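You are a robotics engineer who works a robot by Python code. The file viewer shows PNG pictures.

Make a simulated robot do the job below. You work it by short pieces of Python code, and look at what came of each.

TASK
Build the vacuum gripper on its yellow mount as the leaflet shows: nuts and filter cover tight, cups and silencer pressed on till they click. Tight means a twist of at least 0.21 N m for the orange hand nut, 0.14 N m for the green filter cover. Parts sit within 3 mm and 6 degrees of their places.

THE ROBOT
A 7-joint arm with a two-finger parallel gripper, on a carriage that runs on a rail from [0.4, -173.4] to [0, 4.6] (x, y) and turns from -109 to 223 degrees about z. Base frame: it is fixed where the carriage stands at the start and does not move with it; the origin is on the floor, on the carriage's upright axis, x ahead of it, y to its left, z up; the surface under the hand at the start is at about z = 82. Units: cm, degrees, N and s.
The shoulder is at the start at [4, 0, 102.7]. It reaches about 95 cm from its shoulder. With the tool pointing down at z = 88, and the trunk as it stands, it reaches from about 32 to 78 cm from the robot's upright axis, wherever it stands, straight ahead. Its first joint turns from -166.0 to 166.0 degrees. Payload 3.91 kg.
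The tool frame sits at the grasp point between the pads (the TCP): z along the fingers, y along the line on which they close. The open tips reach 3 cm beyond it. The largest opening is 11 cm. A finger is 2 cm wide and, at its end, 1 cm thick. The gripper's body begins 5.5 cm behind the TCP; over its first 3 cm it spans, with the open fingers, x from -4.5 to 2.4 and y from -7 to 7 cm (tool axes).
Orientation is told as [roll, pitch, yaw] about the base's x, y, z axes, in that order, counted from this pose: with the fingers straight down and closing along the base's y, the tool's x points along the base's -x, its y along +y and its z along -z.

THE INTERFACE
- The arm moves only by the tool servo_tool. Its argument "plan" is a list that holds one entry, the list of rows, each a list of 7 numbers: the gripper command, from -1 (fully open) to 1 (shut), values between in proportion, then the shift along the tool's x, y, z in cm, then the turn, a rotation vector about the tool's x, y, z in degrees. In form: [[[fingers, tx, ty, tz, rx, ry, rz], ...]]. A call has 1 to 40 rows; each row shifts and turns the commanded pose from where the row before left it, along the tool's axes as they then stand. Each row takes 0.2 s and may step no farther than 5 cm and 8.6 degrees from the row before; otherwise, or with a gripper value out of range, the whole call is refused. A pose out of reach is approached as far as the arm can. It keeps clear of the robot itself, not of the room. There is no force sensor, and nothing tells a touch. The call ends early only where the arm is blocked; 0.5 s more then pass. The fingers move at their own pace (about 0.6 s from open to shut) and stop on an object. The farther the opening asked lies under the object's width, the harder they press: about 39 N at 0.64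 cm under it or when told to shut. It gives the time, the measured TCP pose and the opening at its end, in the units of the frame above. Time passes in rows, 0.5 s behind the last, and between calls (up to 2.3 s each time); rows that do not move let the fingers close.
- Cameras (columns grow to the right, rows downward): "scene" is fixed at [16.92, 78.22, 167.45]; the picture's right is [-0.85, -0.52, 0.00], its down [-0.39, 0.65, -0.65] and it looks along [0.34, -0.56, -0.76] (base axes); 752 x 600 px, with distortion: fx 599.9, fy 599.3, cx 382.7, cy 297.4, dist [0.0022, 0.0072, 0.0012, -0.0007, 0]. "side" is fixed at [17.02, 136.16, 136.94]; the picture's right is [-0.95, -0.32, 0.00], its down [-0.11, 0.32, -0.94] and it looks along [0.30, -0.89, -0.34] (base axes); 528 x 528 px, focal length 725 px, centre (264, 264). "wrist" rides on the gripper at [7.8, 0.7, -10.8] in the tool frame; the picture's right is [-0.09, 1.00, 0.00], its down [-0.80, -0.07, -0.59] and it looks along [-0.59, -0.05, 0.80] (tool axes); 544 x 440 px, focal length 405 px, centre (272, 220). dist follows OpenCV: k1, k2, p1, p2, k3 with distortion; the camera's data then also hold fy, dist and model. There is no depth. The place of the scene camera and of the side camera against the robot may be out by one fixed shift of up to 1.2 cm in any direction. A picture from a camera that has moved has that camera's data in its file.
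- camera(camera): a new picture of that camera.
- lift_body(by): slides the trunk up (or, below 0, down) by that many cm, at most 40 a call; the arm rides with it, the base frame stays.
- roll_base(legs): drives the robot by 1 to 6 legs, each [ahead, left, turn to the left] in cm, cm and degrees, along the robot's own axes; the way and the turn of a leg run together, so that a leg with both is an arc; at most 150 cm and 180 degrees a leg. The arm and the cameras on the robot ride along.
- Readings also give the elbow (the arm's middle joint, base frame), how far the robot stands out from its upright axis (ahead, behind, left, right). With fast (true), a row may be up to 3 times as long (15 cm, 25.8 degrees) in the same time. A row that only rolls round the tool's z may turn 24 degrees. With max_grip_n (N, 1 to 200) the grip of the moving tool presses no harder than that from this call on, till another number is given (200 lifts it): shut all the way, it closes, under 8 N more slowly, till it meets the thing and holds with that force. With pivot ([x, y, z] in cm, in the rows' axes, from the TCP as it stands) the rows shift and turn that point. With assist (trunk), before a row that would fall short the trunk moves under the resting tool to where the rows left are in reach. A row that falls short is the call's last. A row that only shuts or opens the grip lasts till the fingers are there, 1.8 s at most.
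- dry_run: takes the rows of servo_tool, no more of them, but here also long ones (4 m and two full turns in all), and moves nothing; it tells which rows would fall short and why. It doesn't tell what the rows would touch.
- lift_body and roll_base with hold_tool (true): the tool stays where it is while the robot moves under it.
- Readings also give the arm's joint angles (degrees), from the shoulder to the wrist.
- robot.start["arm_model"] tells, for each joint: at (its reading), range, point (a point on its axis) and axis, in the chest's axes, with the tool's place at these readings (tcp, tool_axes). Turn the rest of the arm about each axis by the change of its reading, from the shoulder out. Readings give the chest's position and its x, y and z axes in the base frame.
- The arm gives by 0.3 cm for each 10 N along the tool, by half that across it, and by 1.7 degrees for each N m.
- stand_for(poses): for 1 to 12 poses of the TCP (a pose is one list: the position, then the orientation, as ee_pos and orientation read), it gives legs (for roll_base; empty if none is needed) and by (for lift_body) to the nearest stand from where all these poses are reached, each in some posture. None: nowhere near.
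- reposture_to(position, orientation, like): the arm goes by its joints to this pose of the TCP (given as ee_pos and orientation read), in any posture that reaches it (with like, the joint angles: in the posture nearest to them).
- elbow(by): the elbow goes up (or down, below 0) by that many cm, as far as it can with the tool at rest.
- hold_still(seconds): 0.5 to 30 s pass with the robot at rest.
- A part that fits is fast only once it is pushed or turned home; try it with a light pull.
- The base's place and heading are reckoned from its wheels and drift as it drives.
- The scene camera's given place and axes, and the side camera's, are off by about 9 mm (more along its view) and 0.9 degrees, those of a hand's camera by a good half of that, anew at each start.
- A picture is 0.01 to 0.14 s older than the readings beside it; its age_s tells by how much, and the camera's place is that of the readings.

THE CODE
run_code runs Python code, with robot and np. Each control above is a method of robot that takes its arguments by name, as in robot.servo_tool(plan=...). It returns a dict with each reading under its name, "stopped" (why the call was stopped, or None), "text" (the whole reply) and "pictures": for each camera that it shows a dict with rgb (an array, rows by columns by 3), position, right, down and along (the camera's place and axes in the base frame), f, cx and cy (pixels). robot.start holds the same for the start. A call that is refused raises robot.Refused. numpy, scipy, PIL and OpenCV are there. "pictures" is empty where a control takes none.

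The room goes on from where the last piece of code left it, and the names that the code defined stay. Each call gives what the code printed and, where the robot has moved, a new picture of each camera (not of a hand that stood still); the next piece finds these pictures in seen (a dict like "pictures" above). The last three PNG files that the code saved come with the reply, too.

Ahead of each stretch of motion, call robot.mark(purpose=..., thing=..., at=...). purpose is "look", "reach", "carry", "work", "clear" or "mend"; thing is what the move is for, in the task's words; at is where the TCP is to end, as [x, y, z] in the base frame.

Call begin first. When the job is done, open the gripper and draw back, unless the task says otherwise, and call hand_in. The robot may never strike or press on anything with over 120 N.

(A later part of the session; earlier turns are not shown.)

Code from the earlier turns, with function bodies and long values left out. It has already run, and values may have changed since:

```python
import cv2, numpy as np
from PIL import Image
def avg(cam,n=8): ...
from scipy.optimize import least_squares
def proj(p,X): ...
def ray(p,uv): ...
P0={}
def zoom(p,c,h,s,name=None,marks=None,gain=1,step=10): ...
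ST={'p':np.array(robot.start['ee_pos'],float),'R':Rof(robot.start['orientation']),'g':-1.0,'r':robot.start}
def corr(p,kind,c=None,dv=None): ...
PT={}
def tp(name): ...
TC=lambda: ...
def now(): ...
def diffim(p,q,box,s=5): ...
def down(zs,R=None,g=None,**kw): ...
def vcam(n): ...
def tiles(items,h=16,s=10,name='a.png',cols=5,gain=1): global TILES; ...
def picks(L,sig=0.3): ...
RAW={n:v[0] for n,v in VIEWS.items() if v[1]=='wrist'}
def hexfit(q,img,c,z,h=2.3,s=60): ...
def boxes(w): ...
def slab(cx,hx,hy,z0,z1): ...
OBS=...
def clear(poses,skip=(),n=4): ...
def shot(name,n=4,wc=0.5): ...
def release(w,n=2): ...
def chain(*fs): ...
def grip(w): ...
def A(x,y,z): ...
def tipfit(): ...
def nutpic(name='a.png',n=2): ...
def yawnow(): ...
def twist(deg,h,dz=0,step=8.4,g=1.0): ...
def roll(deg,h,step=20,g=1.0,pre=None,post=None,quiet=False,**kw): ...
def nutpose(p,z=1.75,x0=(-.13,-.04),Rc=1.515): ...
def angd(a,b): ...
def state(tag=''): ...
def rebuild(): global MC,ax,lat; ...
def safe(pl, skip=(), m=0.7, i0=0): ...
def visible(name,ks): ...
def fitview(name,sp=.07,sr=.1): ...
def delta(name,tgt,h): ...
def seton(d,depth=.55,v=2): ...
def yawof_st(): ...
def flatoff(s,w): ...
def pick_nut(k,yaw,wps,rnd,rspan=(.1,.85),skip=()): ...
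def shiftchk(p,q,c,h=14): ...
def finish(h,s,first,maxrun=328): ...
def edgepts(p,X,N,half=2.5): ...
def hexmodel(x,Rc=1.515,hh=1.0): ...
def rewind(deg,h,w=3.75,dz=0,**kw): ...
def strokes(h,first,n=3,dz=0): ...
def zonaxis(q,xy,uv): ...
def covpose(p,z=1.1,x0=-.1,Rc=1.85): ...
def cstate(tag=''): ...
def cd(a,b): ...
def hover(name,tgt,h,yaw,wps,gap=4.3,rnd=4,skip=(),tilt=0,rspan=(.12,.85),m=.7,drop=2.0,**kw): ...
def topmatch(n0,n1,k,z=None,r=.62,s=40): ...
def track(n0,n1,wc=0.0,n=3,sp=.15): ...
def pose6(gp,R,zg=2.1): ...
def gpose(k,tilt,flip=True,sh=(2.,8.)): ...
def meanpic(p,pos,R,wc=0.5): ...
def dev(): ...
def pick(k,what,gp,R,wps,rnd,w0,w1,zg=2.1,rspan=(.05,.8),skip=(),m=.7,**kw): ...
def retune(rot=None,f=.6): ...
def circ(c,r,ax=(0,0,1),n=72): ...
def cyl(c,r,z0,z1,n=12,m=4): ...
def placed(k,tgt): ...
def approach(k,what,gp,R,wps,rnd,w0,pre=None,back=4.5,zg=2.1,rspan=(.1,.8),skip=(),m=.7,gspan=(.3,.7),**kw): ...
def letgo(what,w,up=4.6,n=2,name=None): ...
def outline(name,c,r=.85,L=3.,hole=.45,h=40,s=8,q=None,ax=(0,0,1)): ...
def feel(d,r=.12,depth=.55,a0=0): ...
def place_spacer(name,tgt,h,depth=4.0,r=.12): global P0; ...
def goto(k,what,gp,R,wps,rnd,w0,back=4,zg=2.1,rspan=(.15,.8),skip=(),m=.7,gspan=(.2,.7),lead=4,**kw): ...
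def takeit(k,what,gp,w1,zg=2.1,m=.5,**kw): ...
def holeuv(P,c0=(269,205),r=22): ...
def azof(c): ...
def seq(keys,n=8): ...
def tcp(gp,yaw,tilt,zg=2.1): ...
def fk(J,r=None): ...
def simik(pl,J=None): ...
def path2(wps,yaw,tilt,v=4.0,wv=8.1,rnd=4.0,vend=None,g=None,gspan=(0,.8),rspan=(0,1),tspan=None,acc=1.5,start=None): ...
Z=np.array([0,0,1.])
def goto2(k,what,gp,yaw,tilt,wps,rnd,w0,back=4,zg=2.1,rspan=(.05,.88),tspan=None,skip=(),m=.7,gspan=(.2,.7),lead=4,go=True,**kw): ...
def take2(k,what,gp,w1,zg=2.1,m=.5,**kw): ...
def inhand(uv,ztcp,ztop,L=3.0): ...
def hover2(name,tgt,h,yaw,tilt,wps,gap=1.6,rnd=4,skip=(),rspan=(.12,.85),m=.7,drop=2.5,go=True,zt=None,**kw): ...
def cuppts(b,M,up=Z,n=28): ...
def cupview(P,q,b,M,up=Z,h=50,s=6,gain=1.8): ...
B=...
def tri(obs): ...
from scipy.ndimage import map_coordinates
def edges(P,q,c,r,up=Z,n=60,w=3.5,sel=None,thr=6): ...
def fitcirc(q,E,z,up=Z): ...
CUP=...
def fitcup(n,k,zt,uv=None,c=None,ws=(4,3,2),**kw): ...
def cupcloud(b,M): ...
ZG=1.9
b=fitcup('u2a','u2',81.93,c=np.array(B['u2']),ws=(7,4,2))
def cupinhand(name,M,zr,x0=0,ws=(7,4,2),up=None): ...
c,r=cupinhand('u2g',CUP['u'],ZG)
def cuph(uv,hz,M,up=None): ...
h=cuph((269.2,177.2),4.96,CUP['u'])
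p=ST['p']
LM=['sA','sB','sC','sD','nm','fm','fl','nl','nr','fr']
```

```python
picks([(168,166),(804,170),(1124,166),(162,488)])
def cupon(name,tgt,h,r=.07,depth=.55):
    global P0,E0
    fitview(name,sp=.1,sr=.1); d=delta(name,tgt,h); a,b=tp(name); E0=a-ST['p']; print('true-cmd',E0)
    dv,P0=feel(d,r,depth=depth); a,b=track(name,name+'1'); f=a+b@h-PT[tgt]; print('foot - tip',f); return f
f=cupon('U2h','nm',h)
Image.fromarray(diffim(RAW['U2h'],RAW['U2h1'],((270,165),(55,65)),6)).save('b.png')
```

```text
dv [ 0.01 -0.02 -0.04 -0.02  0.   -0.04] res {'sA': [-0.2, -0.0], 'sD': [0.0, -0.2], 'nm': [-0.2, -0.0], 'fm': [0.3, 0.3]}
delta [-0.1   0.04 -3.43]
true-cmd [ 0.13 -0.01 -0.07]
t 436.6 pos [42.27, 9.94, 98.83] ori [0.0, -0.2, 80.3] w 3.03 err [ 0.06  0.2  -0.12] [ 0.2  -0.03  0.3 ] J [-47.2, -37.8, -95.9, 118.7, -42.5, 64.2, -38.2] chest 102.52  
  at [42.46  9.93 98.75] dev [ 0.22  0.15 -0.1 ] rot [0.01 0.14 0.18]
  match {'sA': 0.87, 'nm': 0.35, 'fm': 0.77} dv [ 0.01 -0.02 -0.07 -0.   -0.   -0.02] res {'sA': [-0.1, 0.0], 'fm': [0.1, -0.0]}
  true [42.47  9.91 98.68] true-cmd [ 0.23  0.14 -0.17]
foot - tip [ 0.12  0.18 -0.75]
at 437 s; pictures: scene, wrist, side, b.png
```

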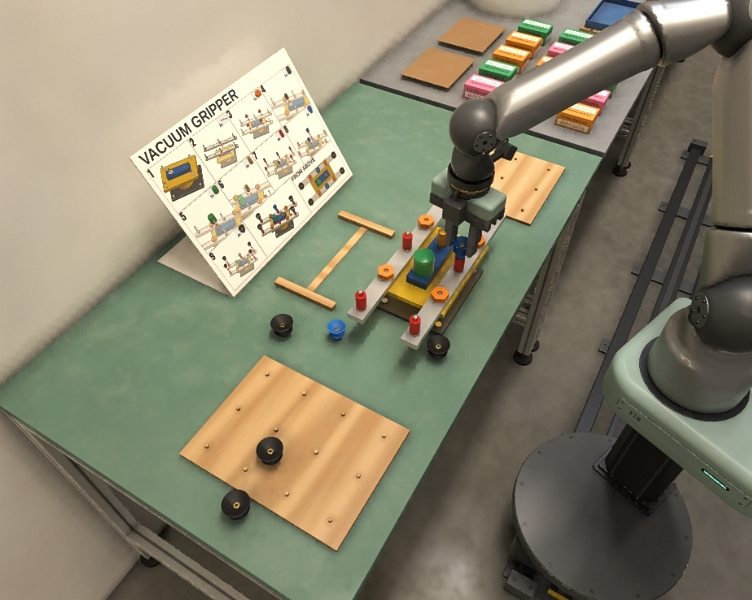

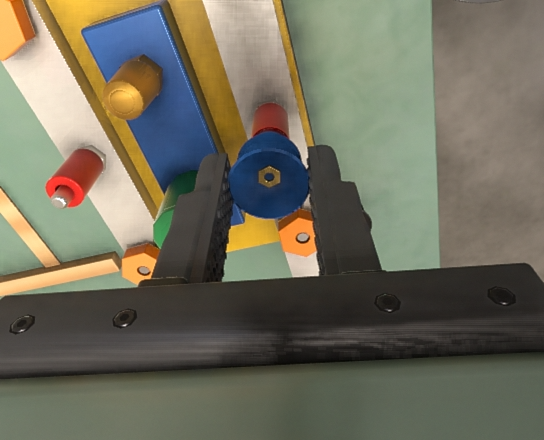

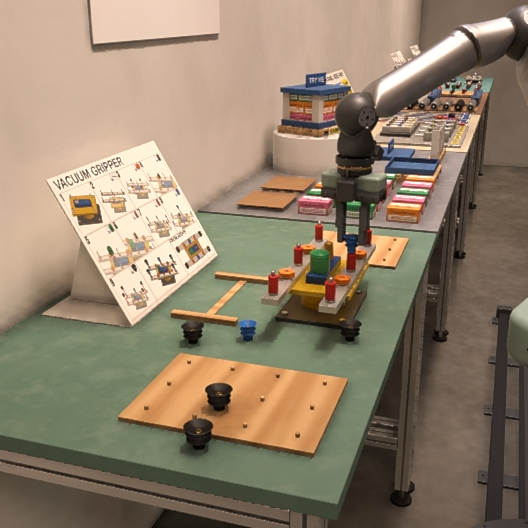

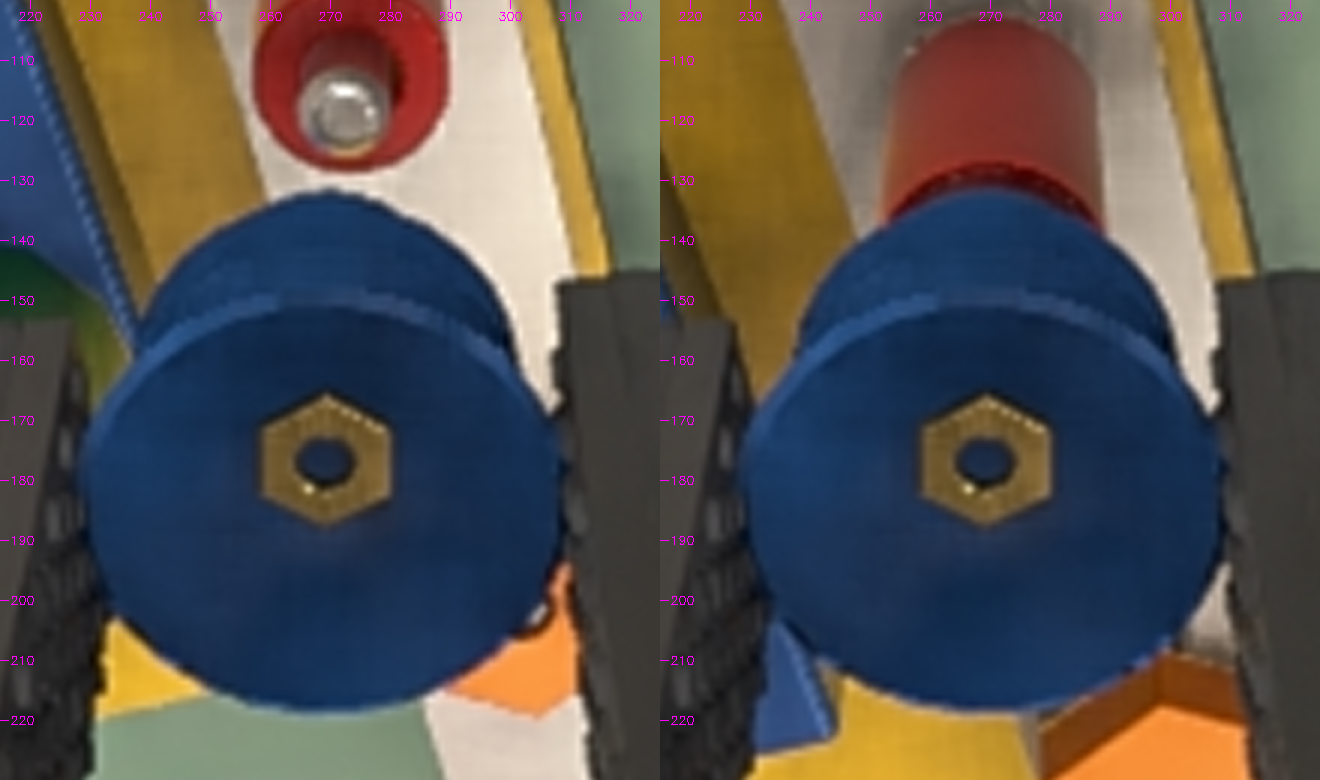

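```python
robot.mark(purpose='work',thing='blue cup',at=[float(P0[0]),float(P0[1]),float(P0[2]-.85)])
down([P0[2]-z for z in(.8,1.05,1.3,1.5,1.5)]); dev(); a,b=track('U2h1','U2p')
Image.fromarray(diffim(RAW['U2h1'],RAW['U2p'],((270,160),(55,65)),6)).save('b.png')
```

```text
t 437.7 pos [42.34, 9.9, 98.47] ori [0.0, -0.1, 80.1] w 3.03 err [0.13 0.16 0.47] [ 0.1  -0.02  0.1 ] J [-47.7, -38.0, -96.5, 118.8, -42.9, 63.8, -37.9] chest 102.71  
  at [42.41  9.85 98.5 ] dev [0.17 0.08 0.6 ] rot [0.06 0.02 0.17]
  match {'sA': 0.79, 'fm': 0.96} dv [ 0.04 -0.01 -0.06 -0.04  0.   -0.  ] res {'sA': [-0.0, -0.2], 'fm': [0.0, 0.1]}
  true [42.45  9.84 98.43] true-cmd [0.21 0.07 0.53]
at 438 s; pictures: scene, wrist, side, b.png
```

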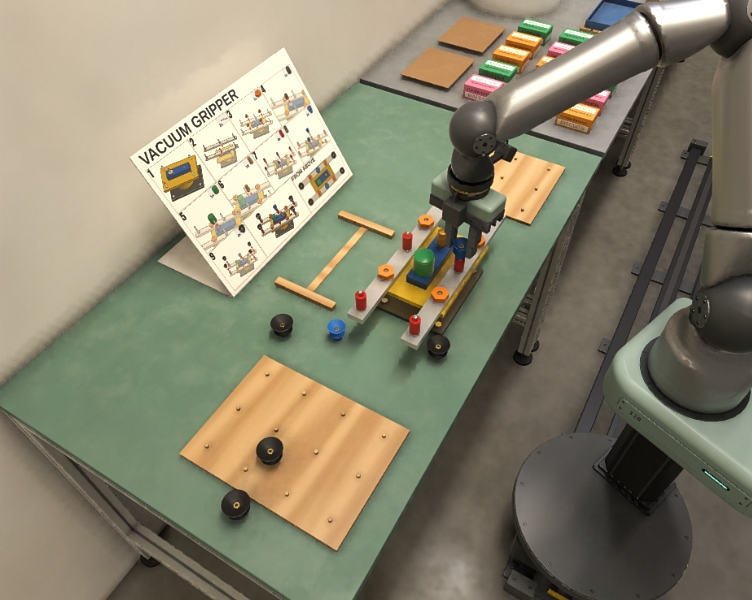

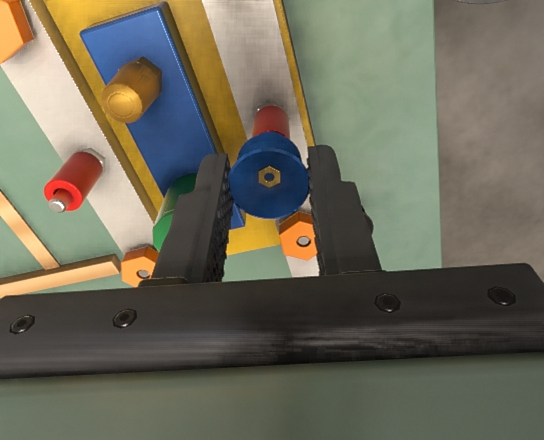

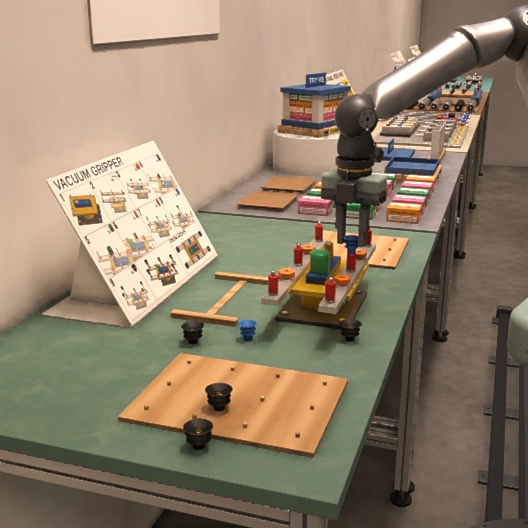

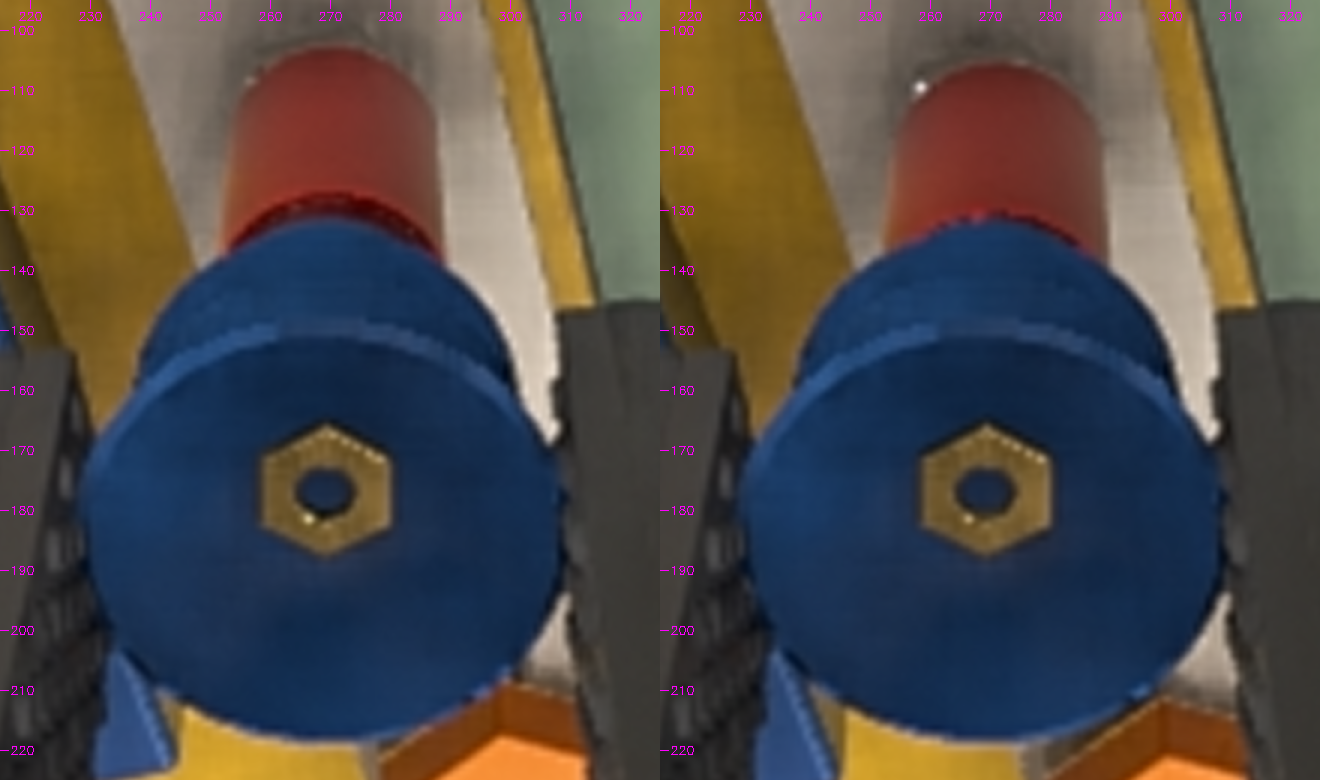

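```python
down([P0[2]-z for z in(1.05,.7,.53,.53)]); dev(); a,b=track('U2p','U2q')
Image.fromarray(np.hstack([zoom(RAW[n],(270,140),(32,48),7) for n in('U2h1','U2p','U2q')])).save('b.png')
```

```text
t 438.7 pos [42.27, 9.86, 98.75] ori [0.0, -0.2, 80.2] w 3.03 err [ 0.06  0.12 -0.22] [ 0.2  -0.03  0.2 ] J [-46.9, -37.8, -95.8, 118.8, -42.4, 64.0, -38.3] chest 102.65  
  at [42.42  9.74 98.82] dev [ 0.18 -0.03 -0.05] rot [ 0.06 -0.06  0.31]
  match {'sA': 0.83, 'fm': 0.97} dv [-0.02  0.05 -0.1   0.01  0.   -0.03] res {'sA': [-0.2, 0.0], 'fm': [0.2, -0.0]}
  true [42.4   9.8  98.72] true-cmd [ 0.17  0.02 -0.14]
at 439 s; pictures: scene, wrist, side, b.png
```

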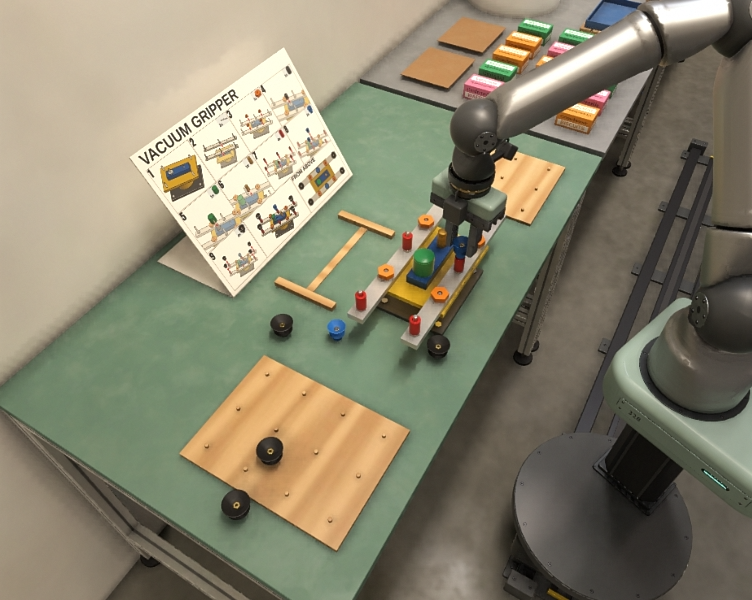

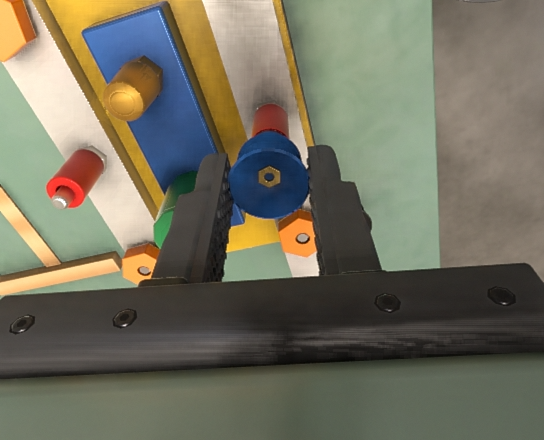

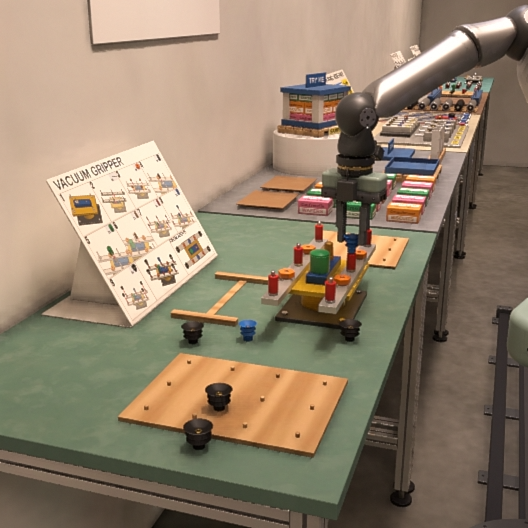

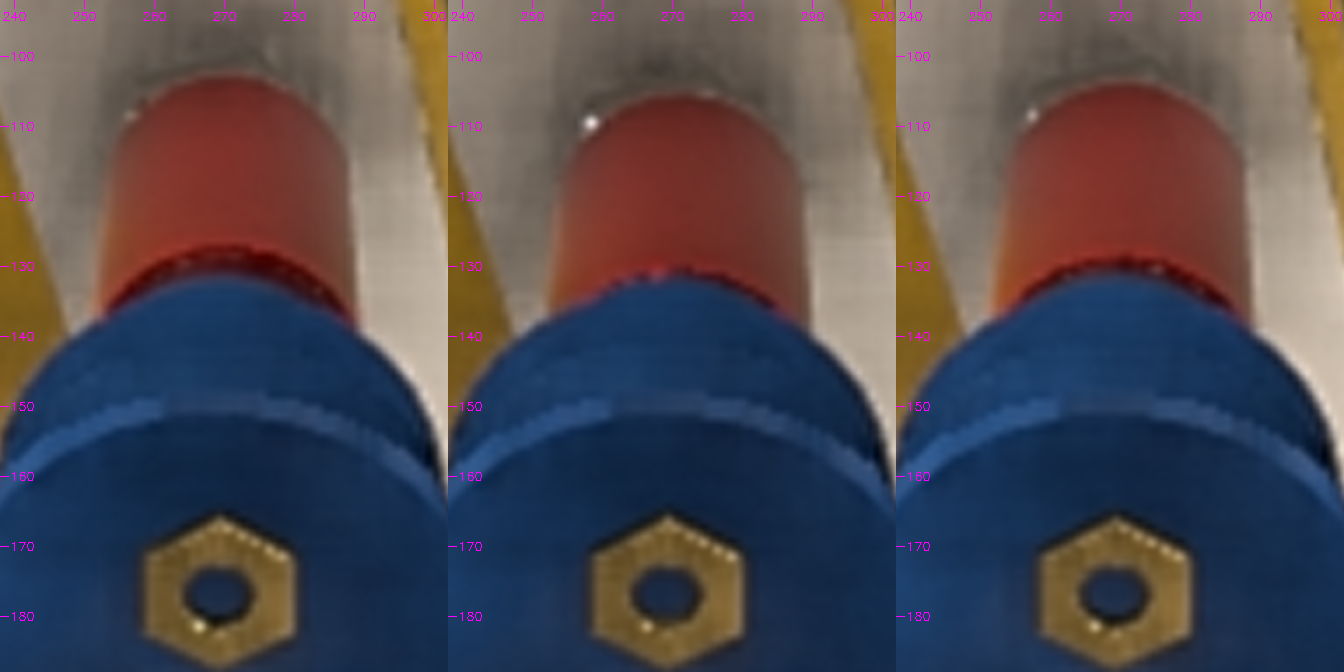

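```python
robot.mark(purpose='mend',thing='blue cup',at=[float(P0[0]),float(P0[1]),float(P0[2]+.45)])
down([P0[2]-z for z in(.35,.2)]); dev(); a,b=track('U2p','U2r')
Image.fromarray(np.hstack([zoom(RAW[n],(270,140),(32,48),7) for n in('U2p','U2q','U2r')])).save('b.png')
```

```text
t 439.4 pos [42.35, 9.84, 99.07] ori [0.1, -0.3, 80.2] w 3.03 err [ 0.14  0.1  -0.23] [0.31 0.05 0.2 ] J [-46.7, -37.7, -95.4, 118.4, -42.1, 64.6, -38.6] chest 102.65  
  at [42.36  9.85 99.26] dev [0.13 0.07 0.06] rot [0.2  0.15 0.28]
  match {'sA': 0.85, 'fm': 0.95} dv [ 0.05 -0.08 -0.15 -0.03 -0.   -0.05] res {'sA': [-0.2, -0.1], 'fm': [0.1, -0.0]}
  true [42.42  9.76 99.11] true-cmd [ 0.18 -0.01 -0.09]
at 439 s; pictures: scene, wrist, side, b.png
```

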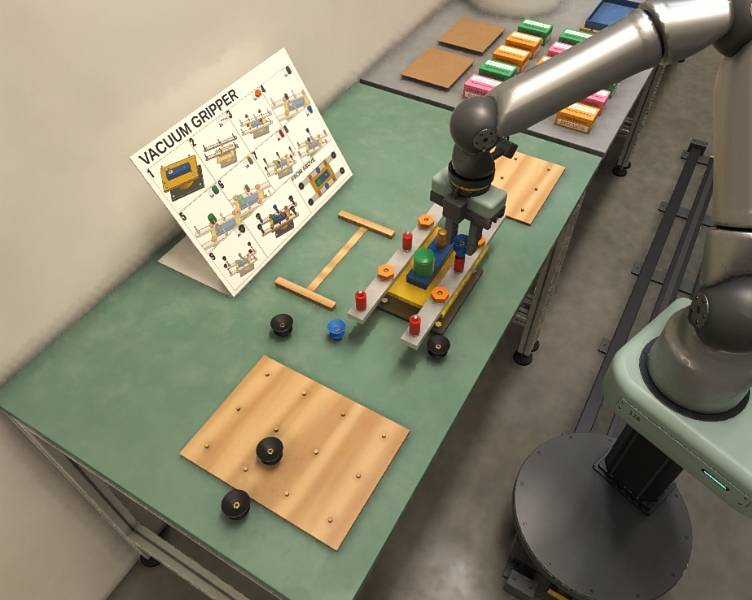

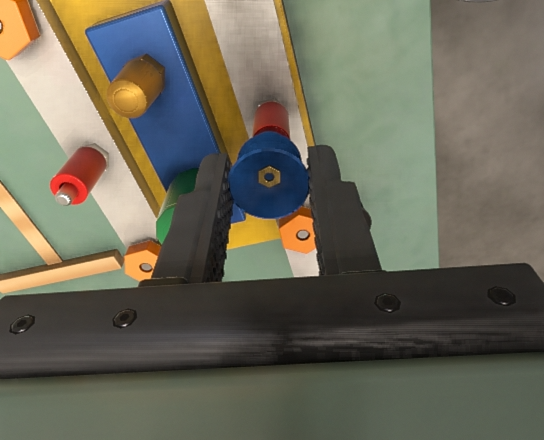

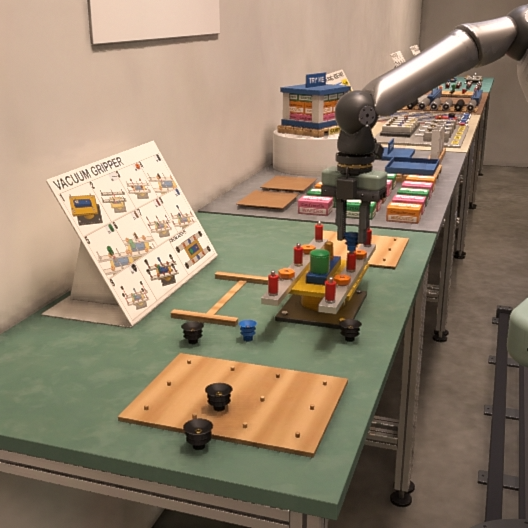

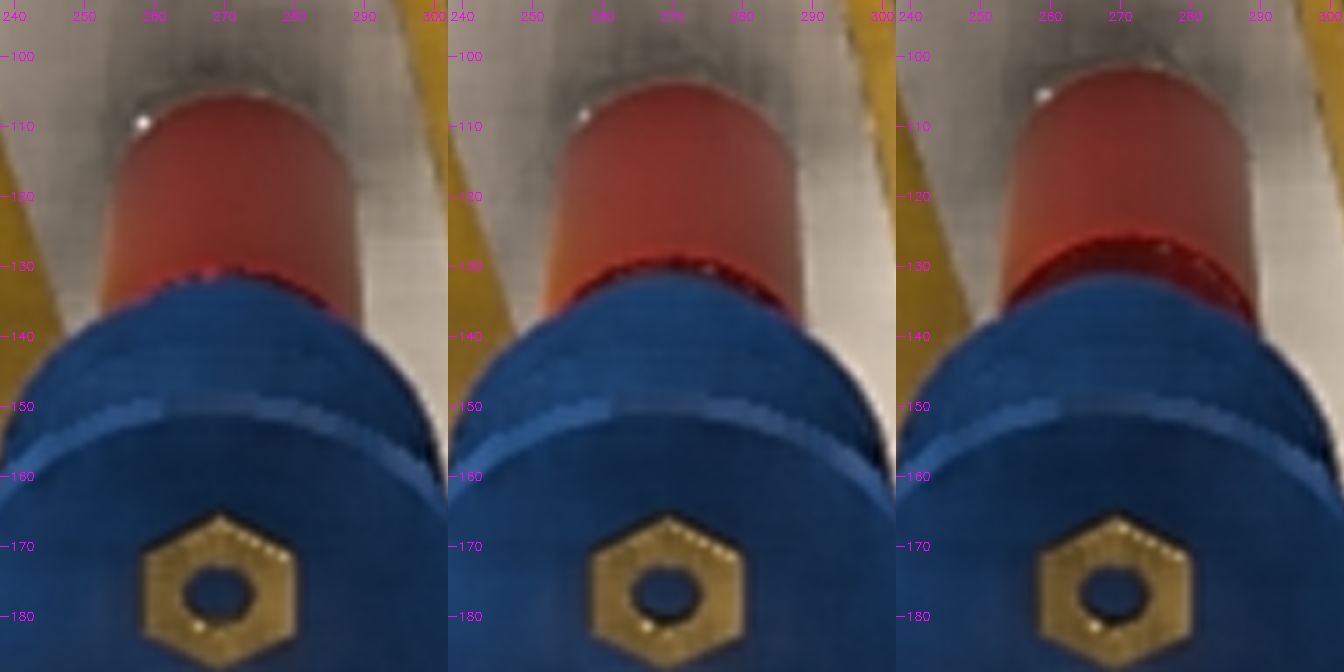

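```python
def sidez(P1,P2,X,h=(14,12),cam='side'):
    """rise in cm of the thing at X between two fixed-camera pictures"""
    q=corr(P1,cam); u,v=np.round(proj(q,X)[0]).astype(int); J=np.c_[proj(q,np.array(X)+Z)[0]-proj(q,X)[0]]
    A=cv2.GaussianBlur(P1['f32'],(0,0),.7); Bm=cv2.GaussianBlur(P2['f32'],(0,0),.7); yy,xx=np.mgrid[v-h[1]:v+h[1],u-h[0]:u+h[0]].astype(float)
    a=A[v-h[1]:v+h[1],u-h[0]:u+h[0]]
    def f(x): return (np.stack([map_coordinates(Bm[...,c],[yy+x[1],xx+x[0]],order=3) for c in range(3)],-1)*x[2]-a).ravel()
    s=min((least_squares(f,[0,d,1.],loss='cauchy',f_scale=3,diff_step=None,x_scale=[1,1,.1]) for d in(-1.5,0.01,1.5)),key=lambda s:s.cost)
    return round(float(s.x[1]/J[1,0]),3),s.x.round(2)
S_free=avg('side',10)
down([P0[2]+z for z in(.2,.55,.55,.25,-.05,-.35,-.65,-.95,-1.25,-1.55,-1.82,-1.82)]); dev(); a,b=track('U2p','U2p2')
S_press=avg('side',10); print('hand moved',sidez(S_free,S_press,ST['p']+Z*9))
Image.fromarray(np.hstack([zoom(RAW[n],(270,150),(40,58),6) for n in('U2p','U2p2')])).save('b.png')
uv=proj(corr(S_press,'side'),PT['nm'])[0]
Image.fromarray(np.hstack([zoom(P,uv-[0,12],(22,36),10,gain=1.5) for P in(S_free,S_press)])).save('a.png')
```

```text
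t 441.9 pos [42.37, 9.97, 98.19] ori [-0.1, -0.1, 80.0] w 2.97 err [0.16 0.23 0.51] [ 0.08 -0.12 -0.  ] J [-47.9, -38.1, -97.0, 119.1, -43.2, 63.2, -37.6] chest 102.71  
  at [42.5   9.74 98.34] dev [ 0.27 -0.03  0.76] rot [ 0.04 -0.03  0.15]
  match {'sA': 0.81, 'fm': 0.95} dv [-0.08  0.11 -0.18 -0.02  0.02  0.  ] res {'sA': [-0.1, -0.1], 'fm': [0.1, 0.1]}
  true [42.42  9.85 98.15] true-cmd [0.18 0.08 0.57]
hand moved (-1.039, array([-0.23,  5.64,  0.99]))
at 442 s; pictures: scene, wrist, side, b.png, a.png
```

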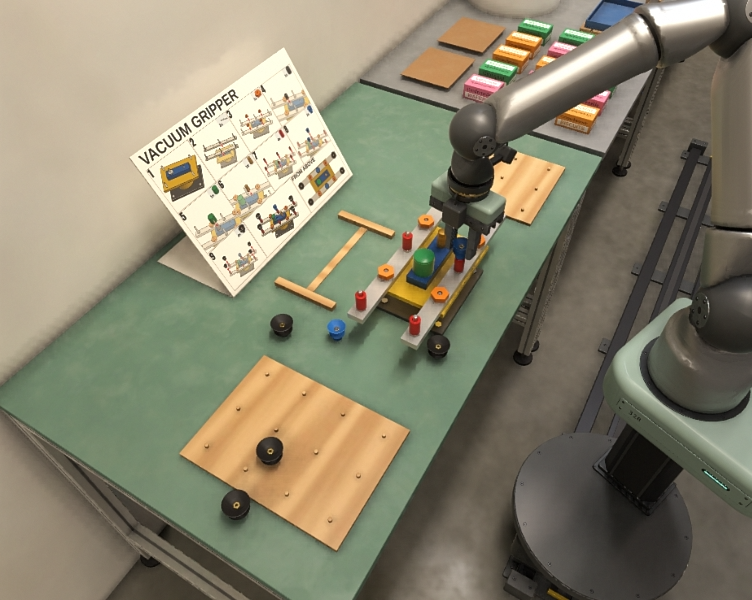

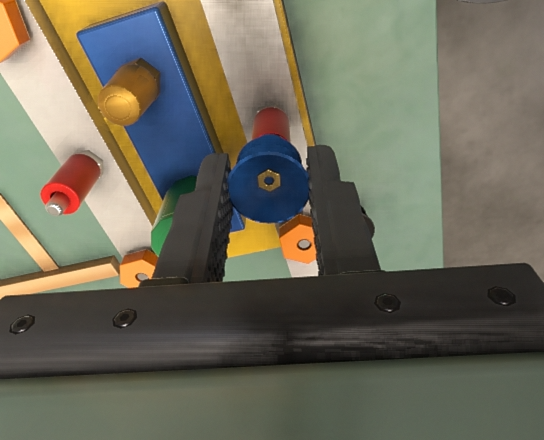

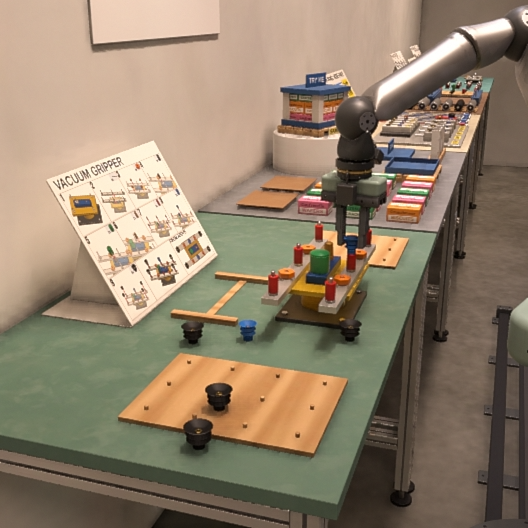

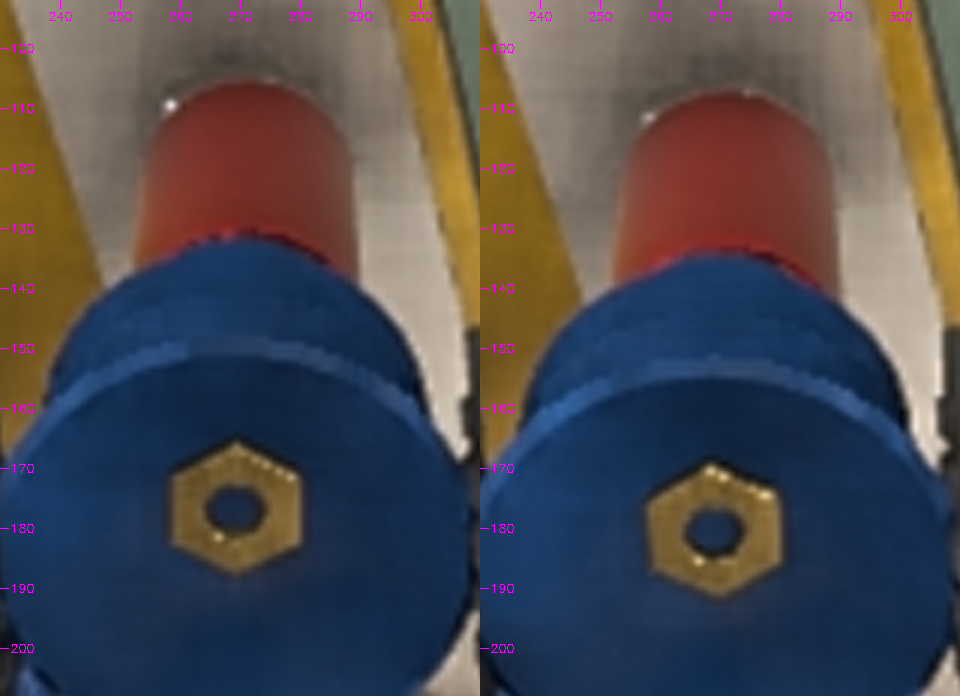

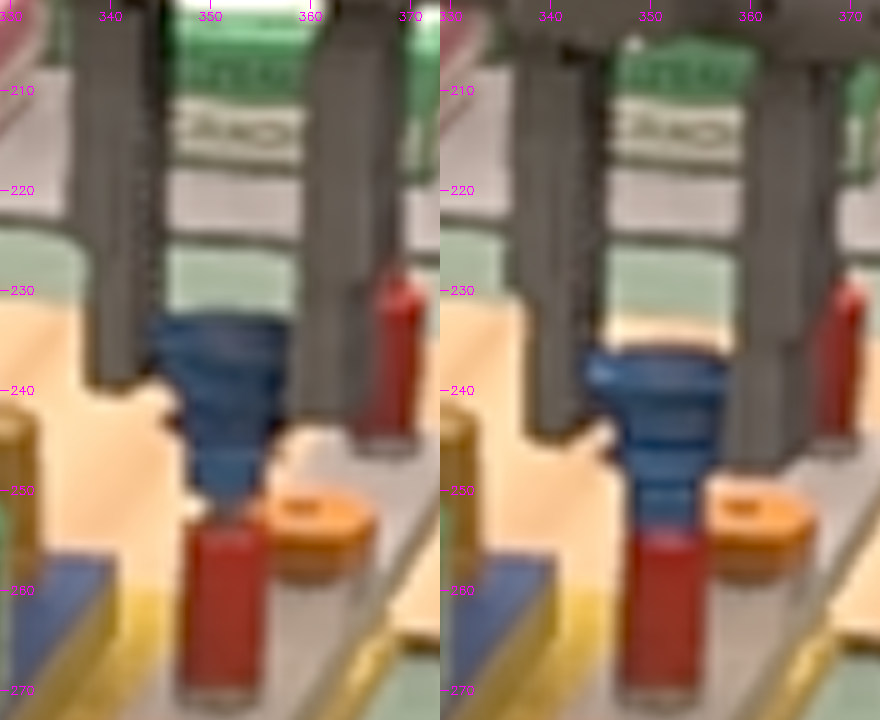

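```python
robot.mark(purpose='work',thing='blue cup',at=[float(P0[0]),float(P0[1]),float(P0[2]-1.1)])
down([P0[2]-z for z in(1.4,1.1,.92,.92)]); dev(); a,b=track('U2p2','U2q2')
S_pull=avg('side',10); print('hand rose',sidez(S_press,S_pull,ST['p']+Z*9),'cup',sidez(S_press,S_pull,PT['nm']+Z*.9,h=(6,7)))
Image.fromarray(np.hstack([zoom(RAW[n],(270,150),(40,58),6) for n in('U2p2','U2q2')])).save('b.png')
Image.fromarray(np.hstack([zoom(P,uv-[0,12],(22,36),10,gain=1.5) for P in(S_press,S_pull)])).save('a.png')
```

```text
t 442.8 pos [42.37, 9.97, 98.19] ori [0.0, -0.2, 80.0] w 2.97 err [ 0.16  0.23 -0.39] [ 0.2  -0.03  0.  ] J [-47.6, -37.9, -96.7, 119.2, -43.0, 63.2, -37.7] chest 102.54  
  at [42.5   9.73 98.34] dev [ 0.27 -0.04 -0.14] rot [0.1  0.03 0.14]
  match {'sA': 0.98, 'fm': 0.97} dv [-0.08  0.12 -0.18 -0.02  0.03  0.01] res {'sA': [-0.1, -0.2], 'fm': [0.1, 0.1]}
  true [42.42  9.84 98.16] true-cmd [ 0.18  0.07 -0.32]
hand rose (0.009, array([-0.01, -0.05,  1.  ])) cup (-0.002, array([-0.01,  0.01,  1.  ]))
at 443 s; pictures: scene, wrist, side, b.png, a.png
```

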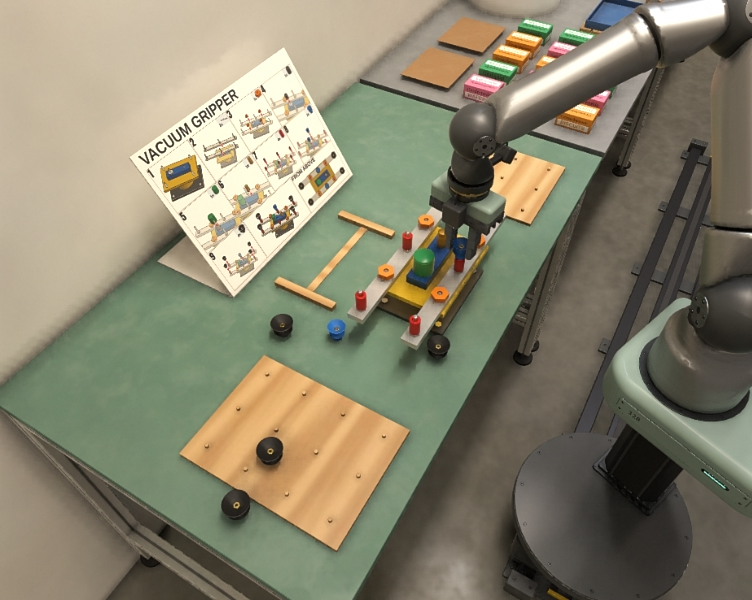

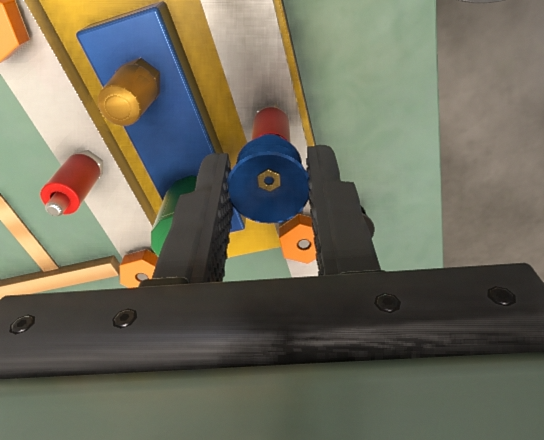

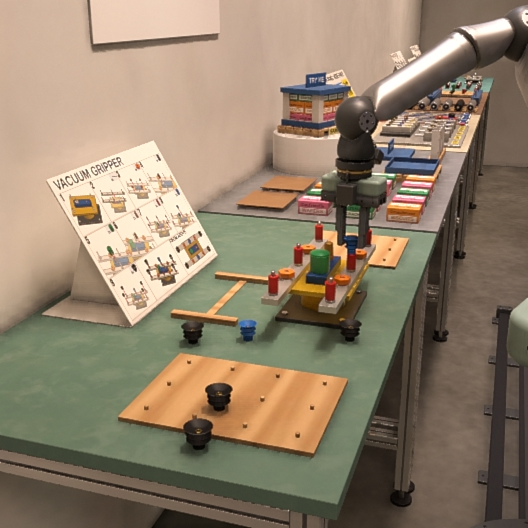

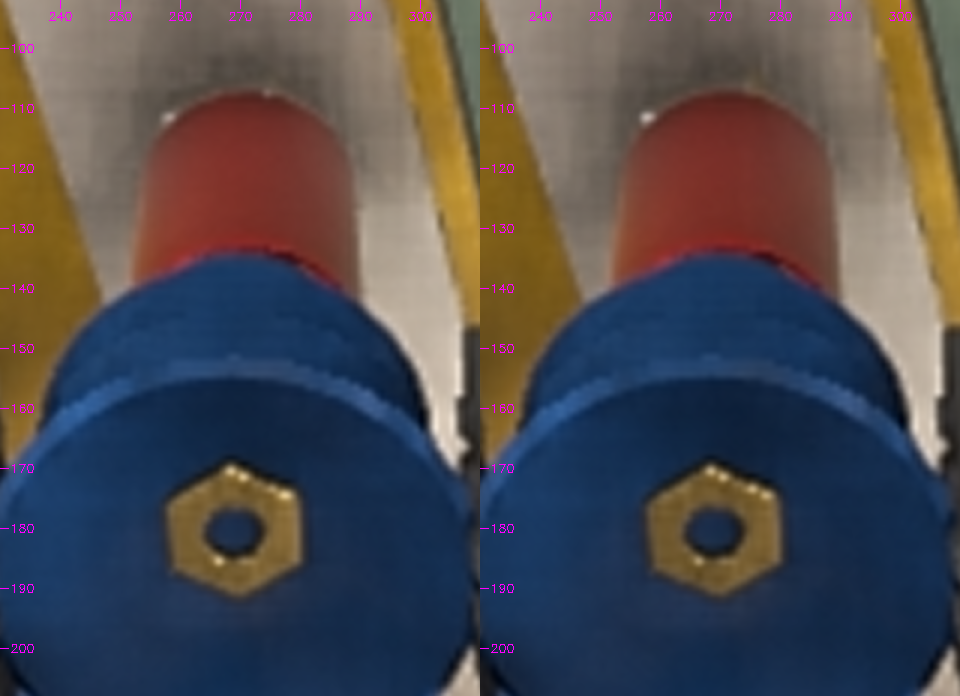

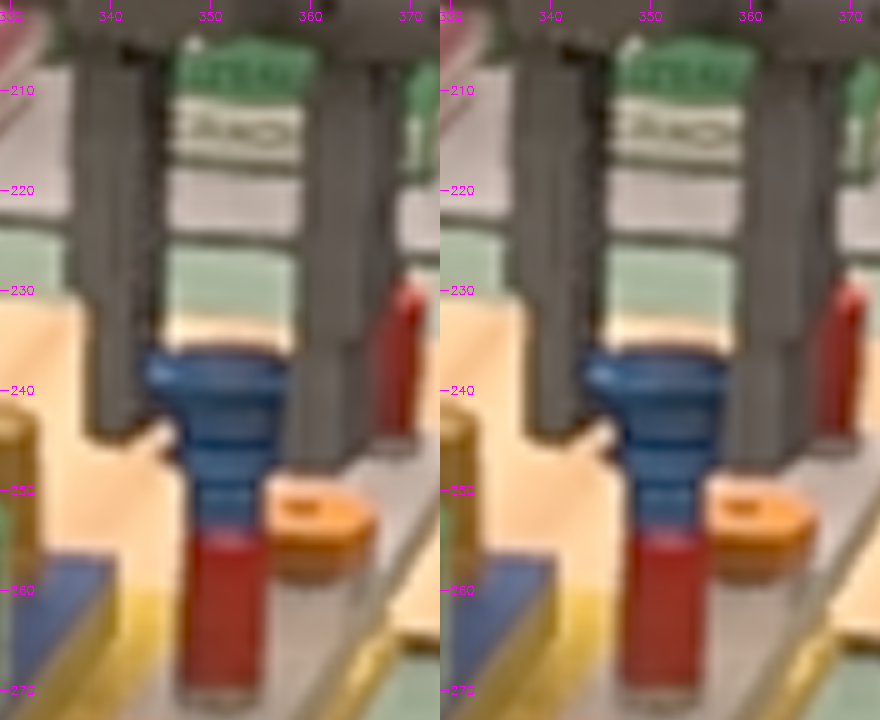

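```python
def cupplaced(k,tgt):
    OBS.pop(k,None); OBS['C'+tgt]=cupcloud(np.r_[PT[tgt][:2],93.55],CUP[k[0]])
cupplaced('u2','nm'); OFF=np.array([.08,.06,-.1])
letgo('blue cup',4.8,up=3.6,name='U2z')
p=ST['p']; e=np.array([np.cos(.47),np.sin(.47),0]); b=np.array(B['u1'])
pl=goto2('u1','blue cup',b+Z*3.05+e*.4,27,0,[p+[3,3,1],b*[1,1,0]+e*1.2+Z*101.5],[3,6],4.8,zg=ZG,rspan=(0.03,.62),back=3.5,lead=3)
b=fitcup('u1a','u1',81.93,c=b,ws=(6,3,2))
Image.fromarray(np.hstack([cupview(RAW['U2z'],vcam('U2z'),np.r_[PT['nm'][:2],93.55],CUP['u'],h=64,s=5),cupview(RAW['u1a'],vcam('u1a'),b,CUP['u'],h=64,s=5)])).save('a.png')
```

```text
t 444.5 pos [42.14, 9.94, 102.1] ori [0.0, -0.1, 80.0] w 4.75 err [-0.07  0.2  -0.08] [ 0.1  -0.02 -0.  ] J [-44.2, -36.0, -91.6, 116.3, -39.2, 68.0, -40.4] chest 102.57  
13 rows [('FL', (2.38, 4)), ('barF', (2.44, 0)), ('u1', (2.62, 1)), ('Cnm', (2.87, 0))] every row is in reach
t 447.6 pos [56.65, 27.93, 90.36] ori [0.2, 0.1, 27.2] w 4.75 err [-0.07  0.17 -0.12] [0.13 0.18 0.2 ] J [-96.9, -52.4, -127.6, 85.8, -44.0, 64.2, 21.5] chest 102.65  
  elbow [32.63, 4.4, 123.94]
  at [56.79 27.93 90.23] dev [-0.02  0.12 -0.15] rot [0.12 0.36 0.22]
u1 u1a [56.52 27.61  1.62] 0.013 41
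at 448 s; pictures: scene, wrist, side, a.png
```

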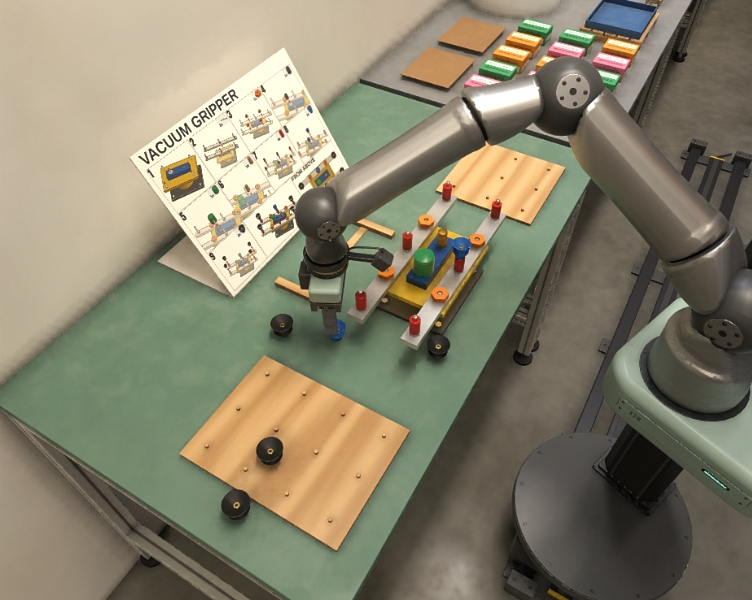

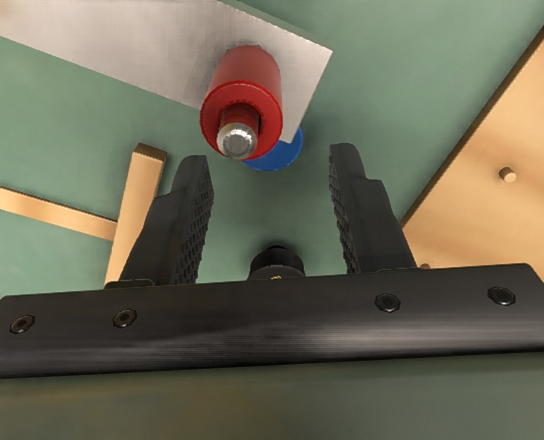

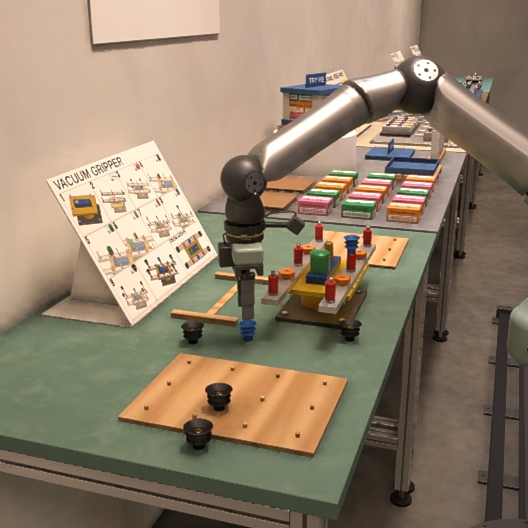

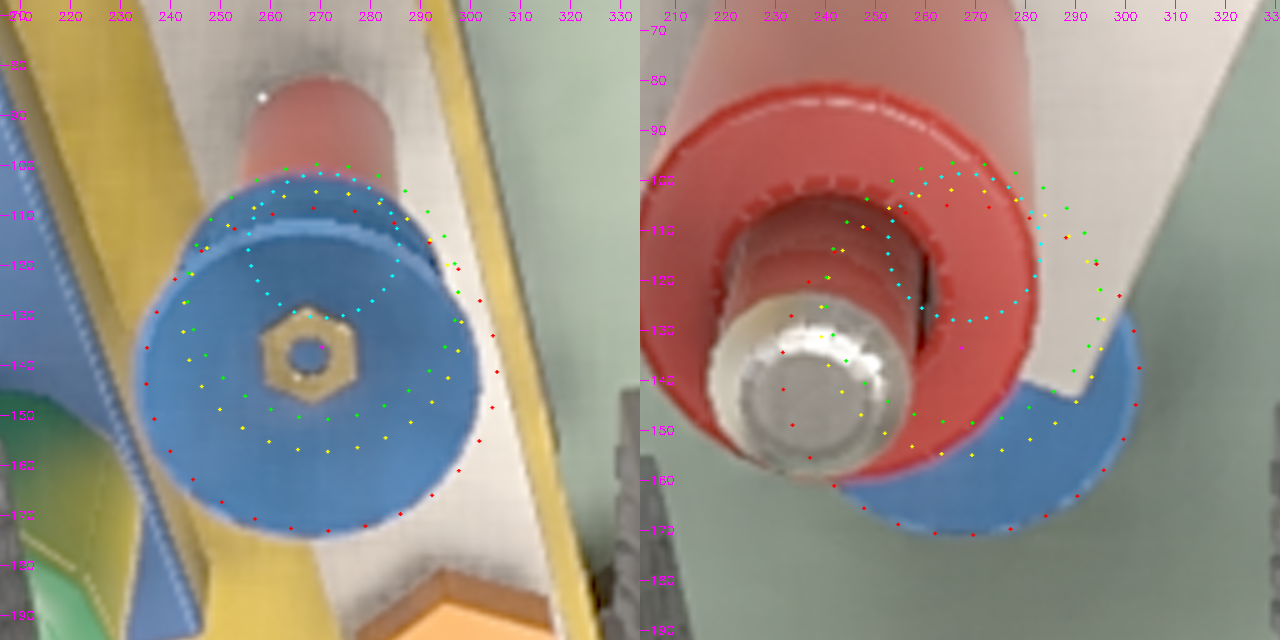

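```python
OFF=np.array([.05,.14,-.18])
take2('u1','blue cup',np.array([56.5,27.61,84.98])+e*.08,3.5,zg=ZG,m=.8)
Image.fromarray(cupview(RAW['u1g'],TC(),[.1,-.02,4.95],CUP['u'],up=-Z,h=64,s=7,gain=1.5)).save('a.png')
```

```text
6 rows [('FL', (1.15, 4)), ('barF', (1.32, 2)), ('NL', (4.31, 6)), ('n1', (4.63, 4))] every row is in reach
t 449.3 pos [56.51, 27.64, 86.98] ori [0.3, 0.1, 27.4] w 3.07 err [-0.02  0.1  -0.08] [0.22 0.23 0.4 ] J [-95.5, -56.1, -126.1, 87.6, -49.0, 62.3, 24.4] chest 102.7  
  elbow [33.99, 3.39, 122.43]
  at [56.64 27.59 86.92] dev [ 0.06 -0.09  0.04] rot [0.13 0.24 0.26]
at 449 s; pictures: scene, wrist, side, a.png
```

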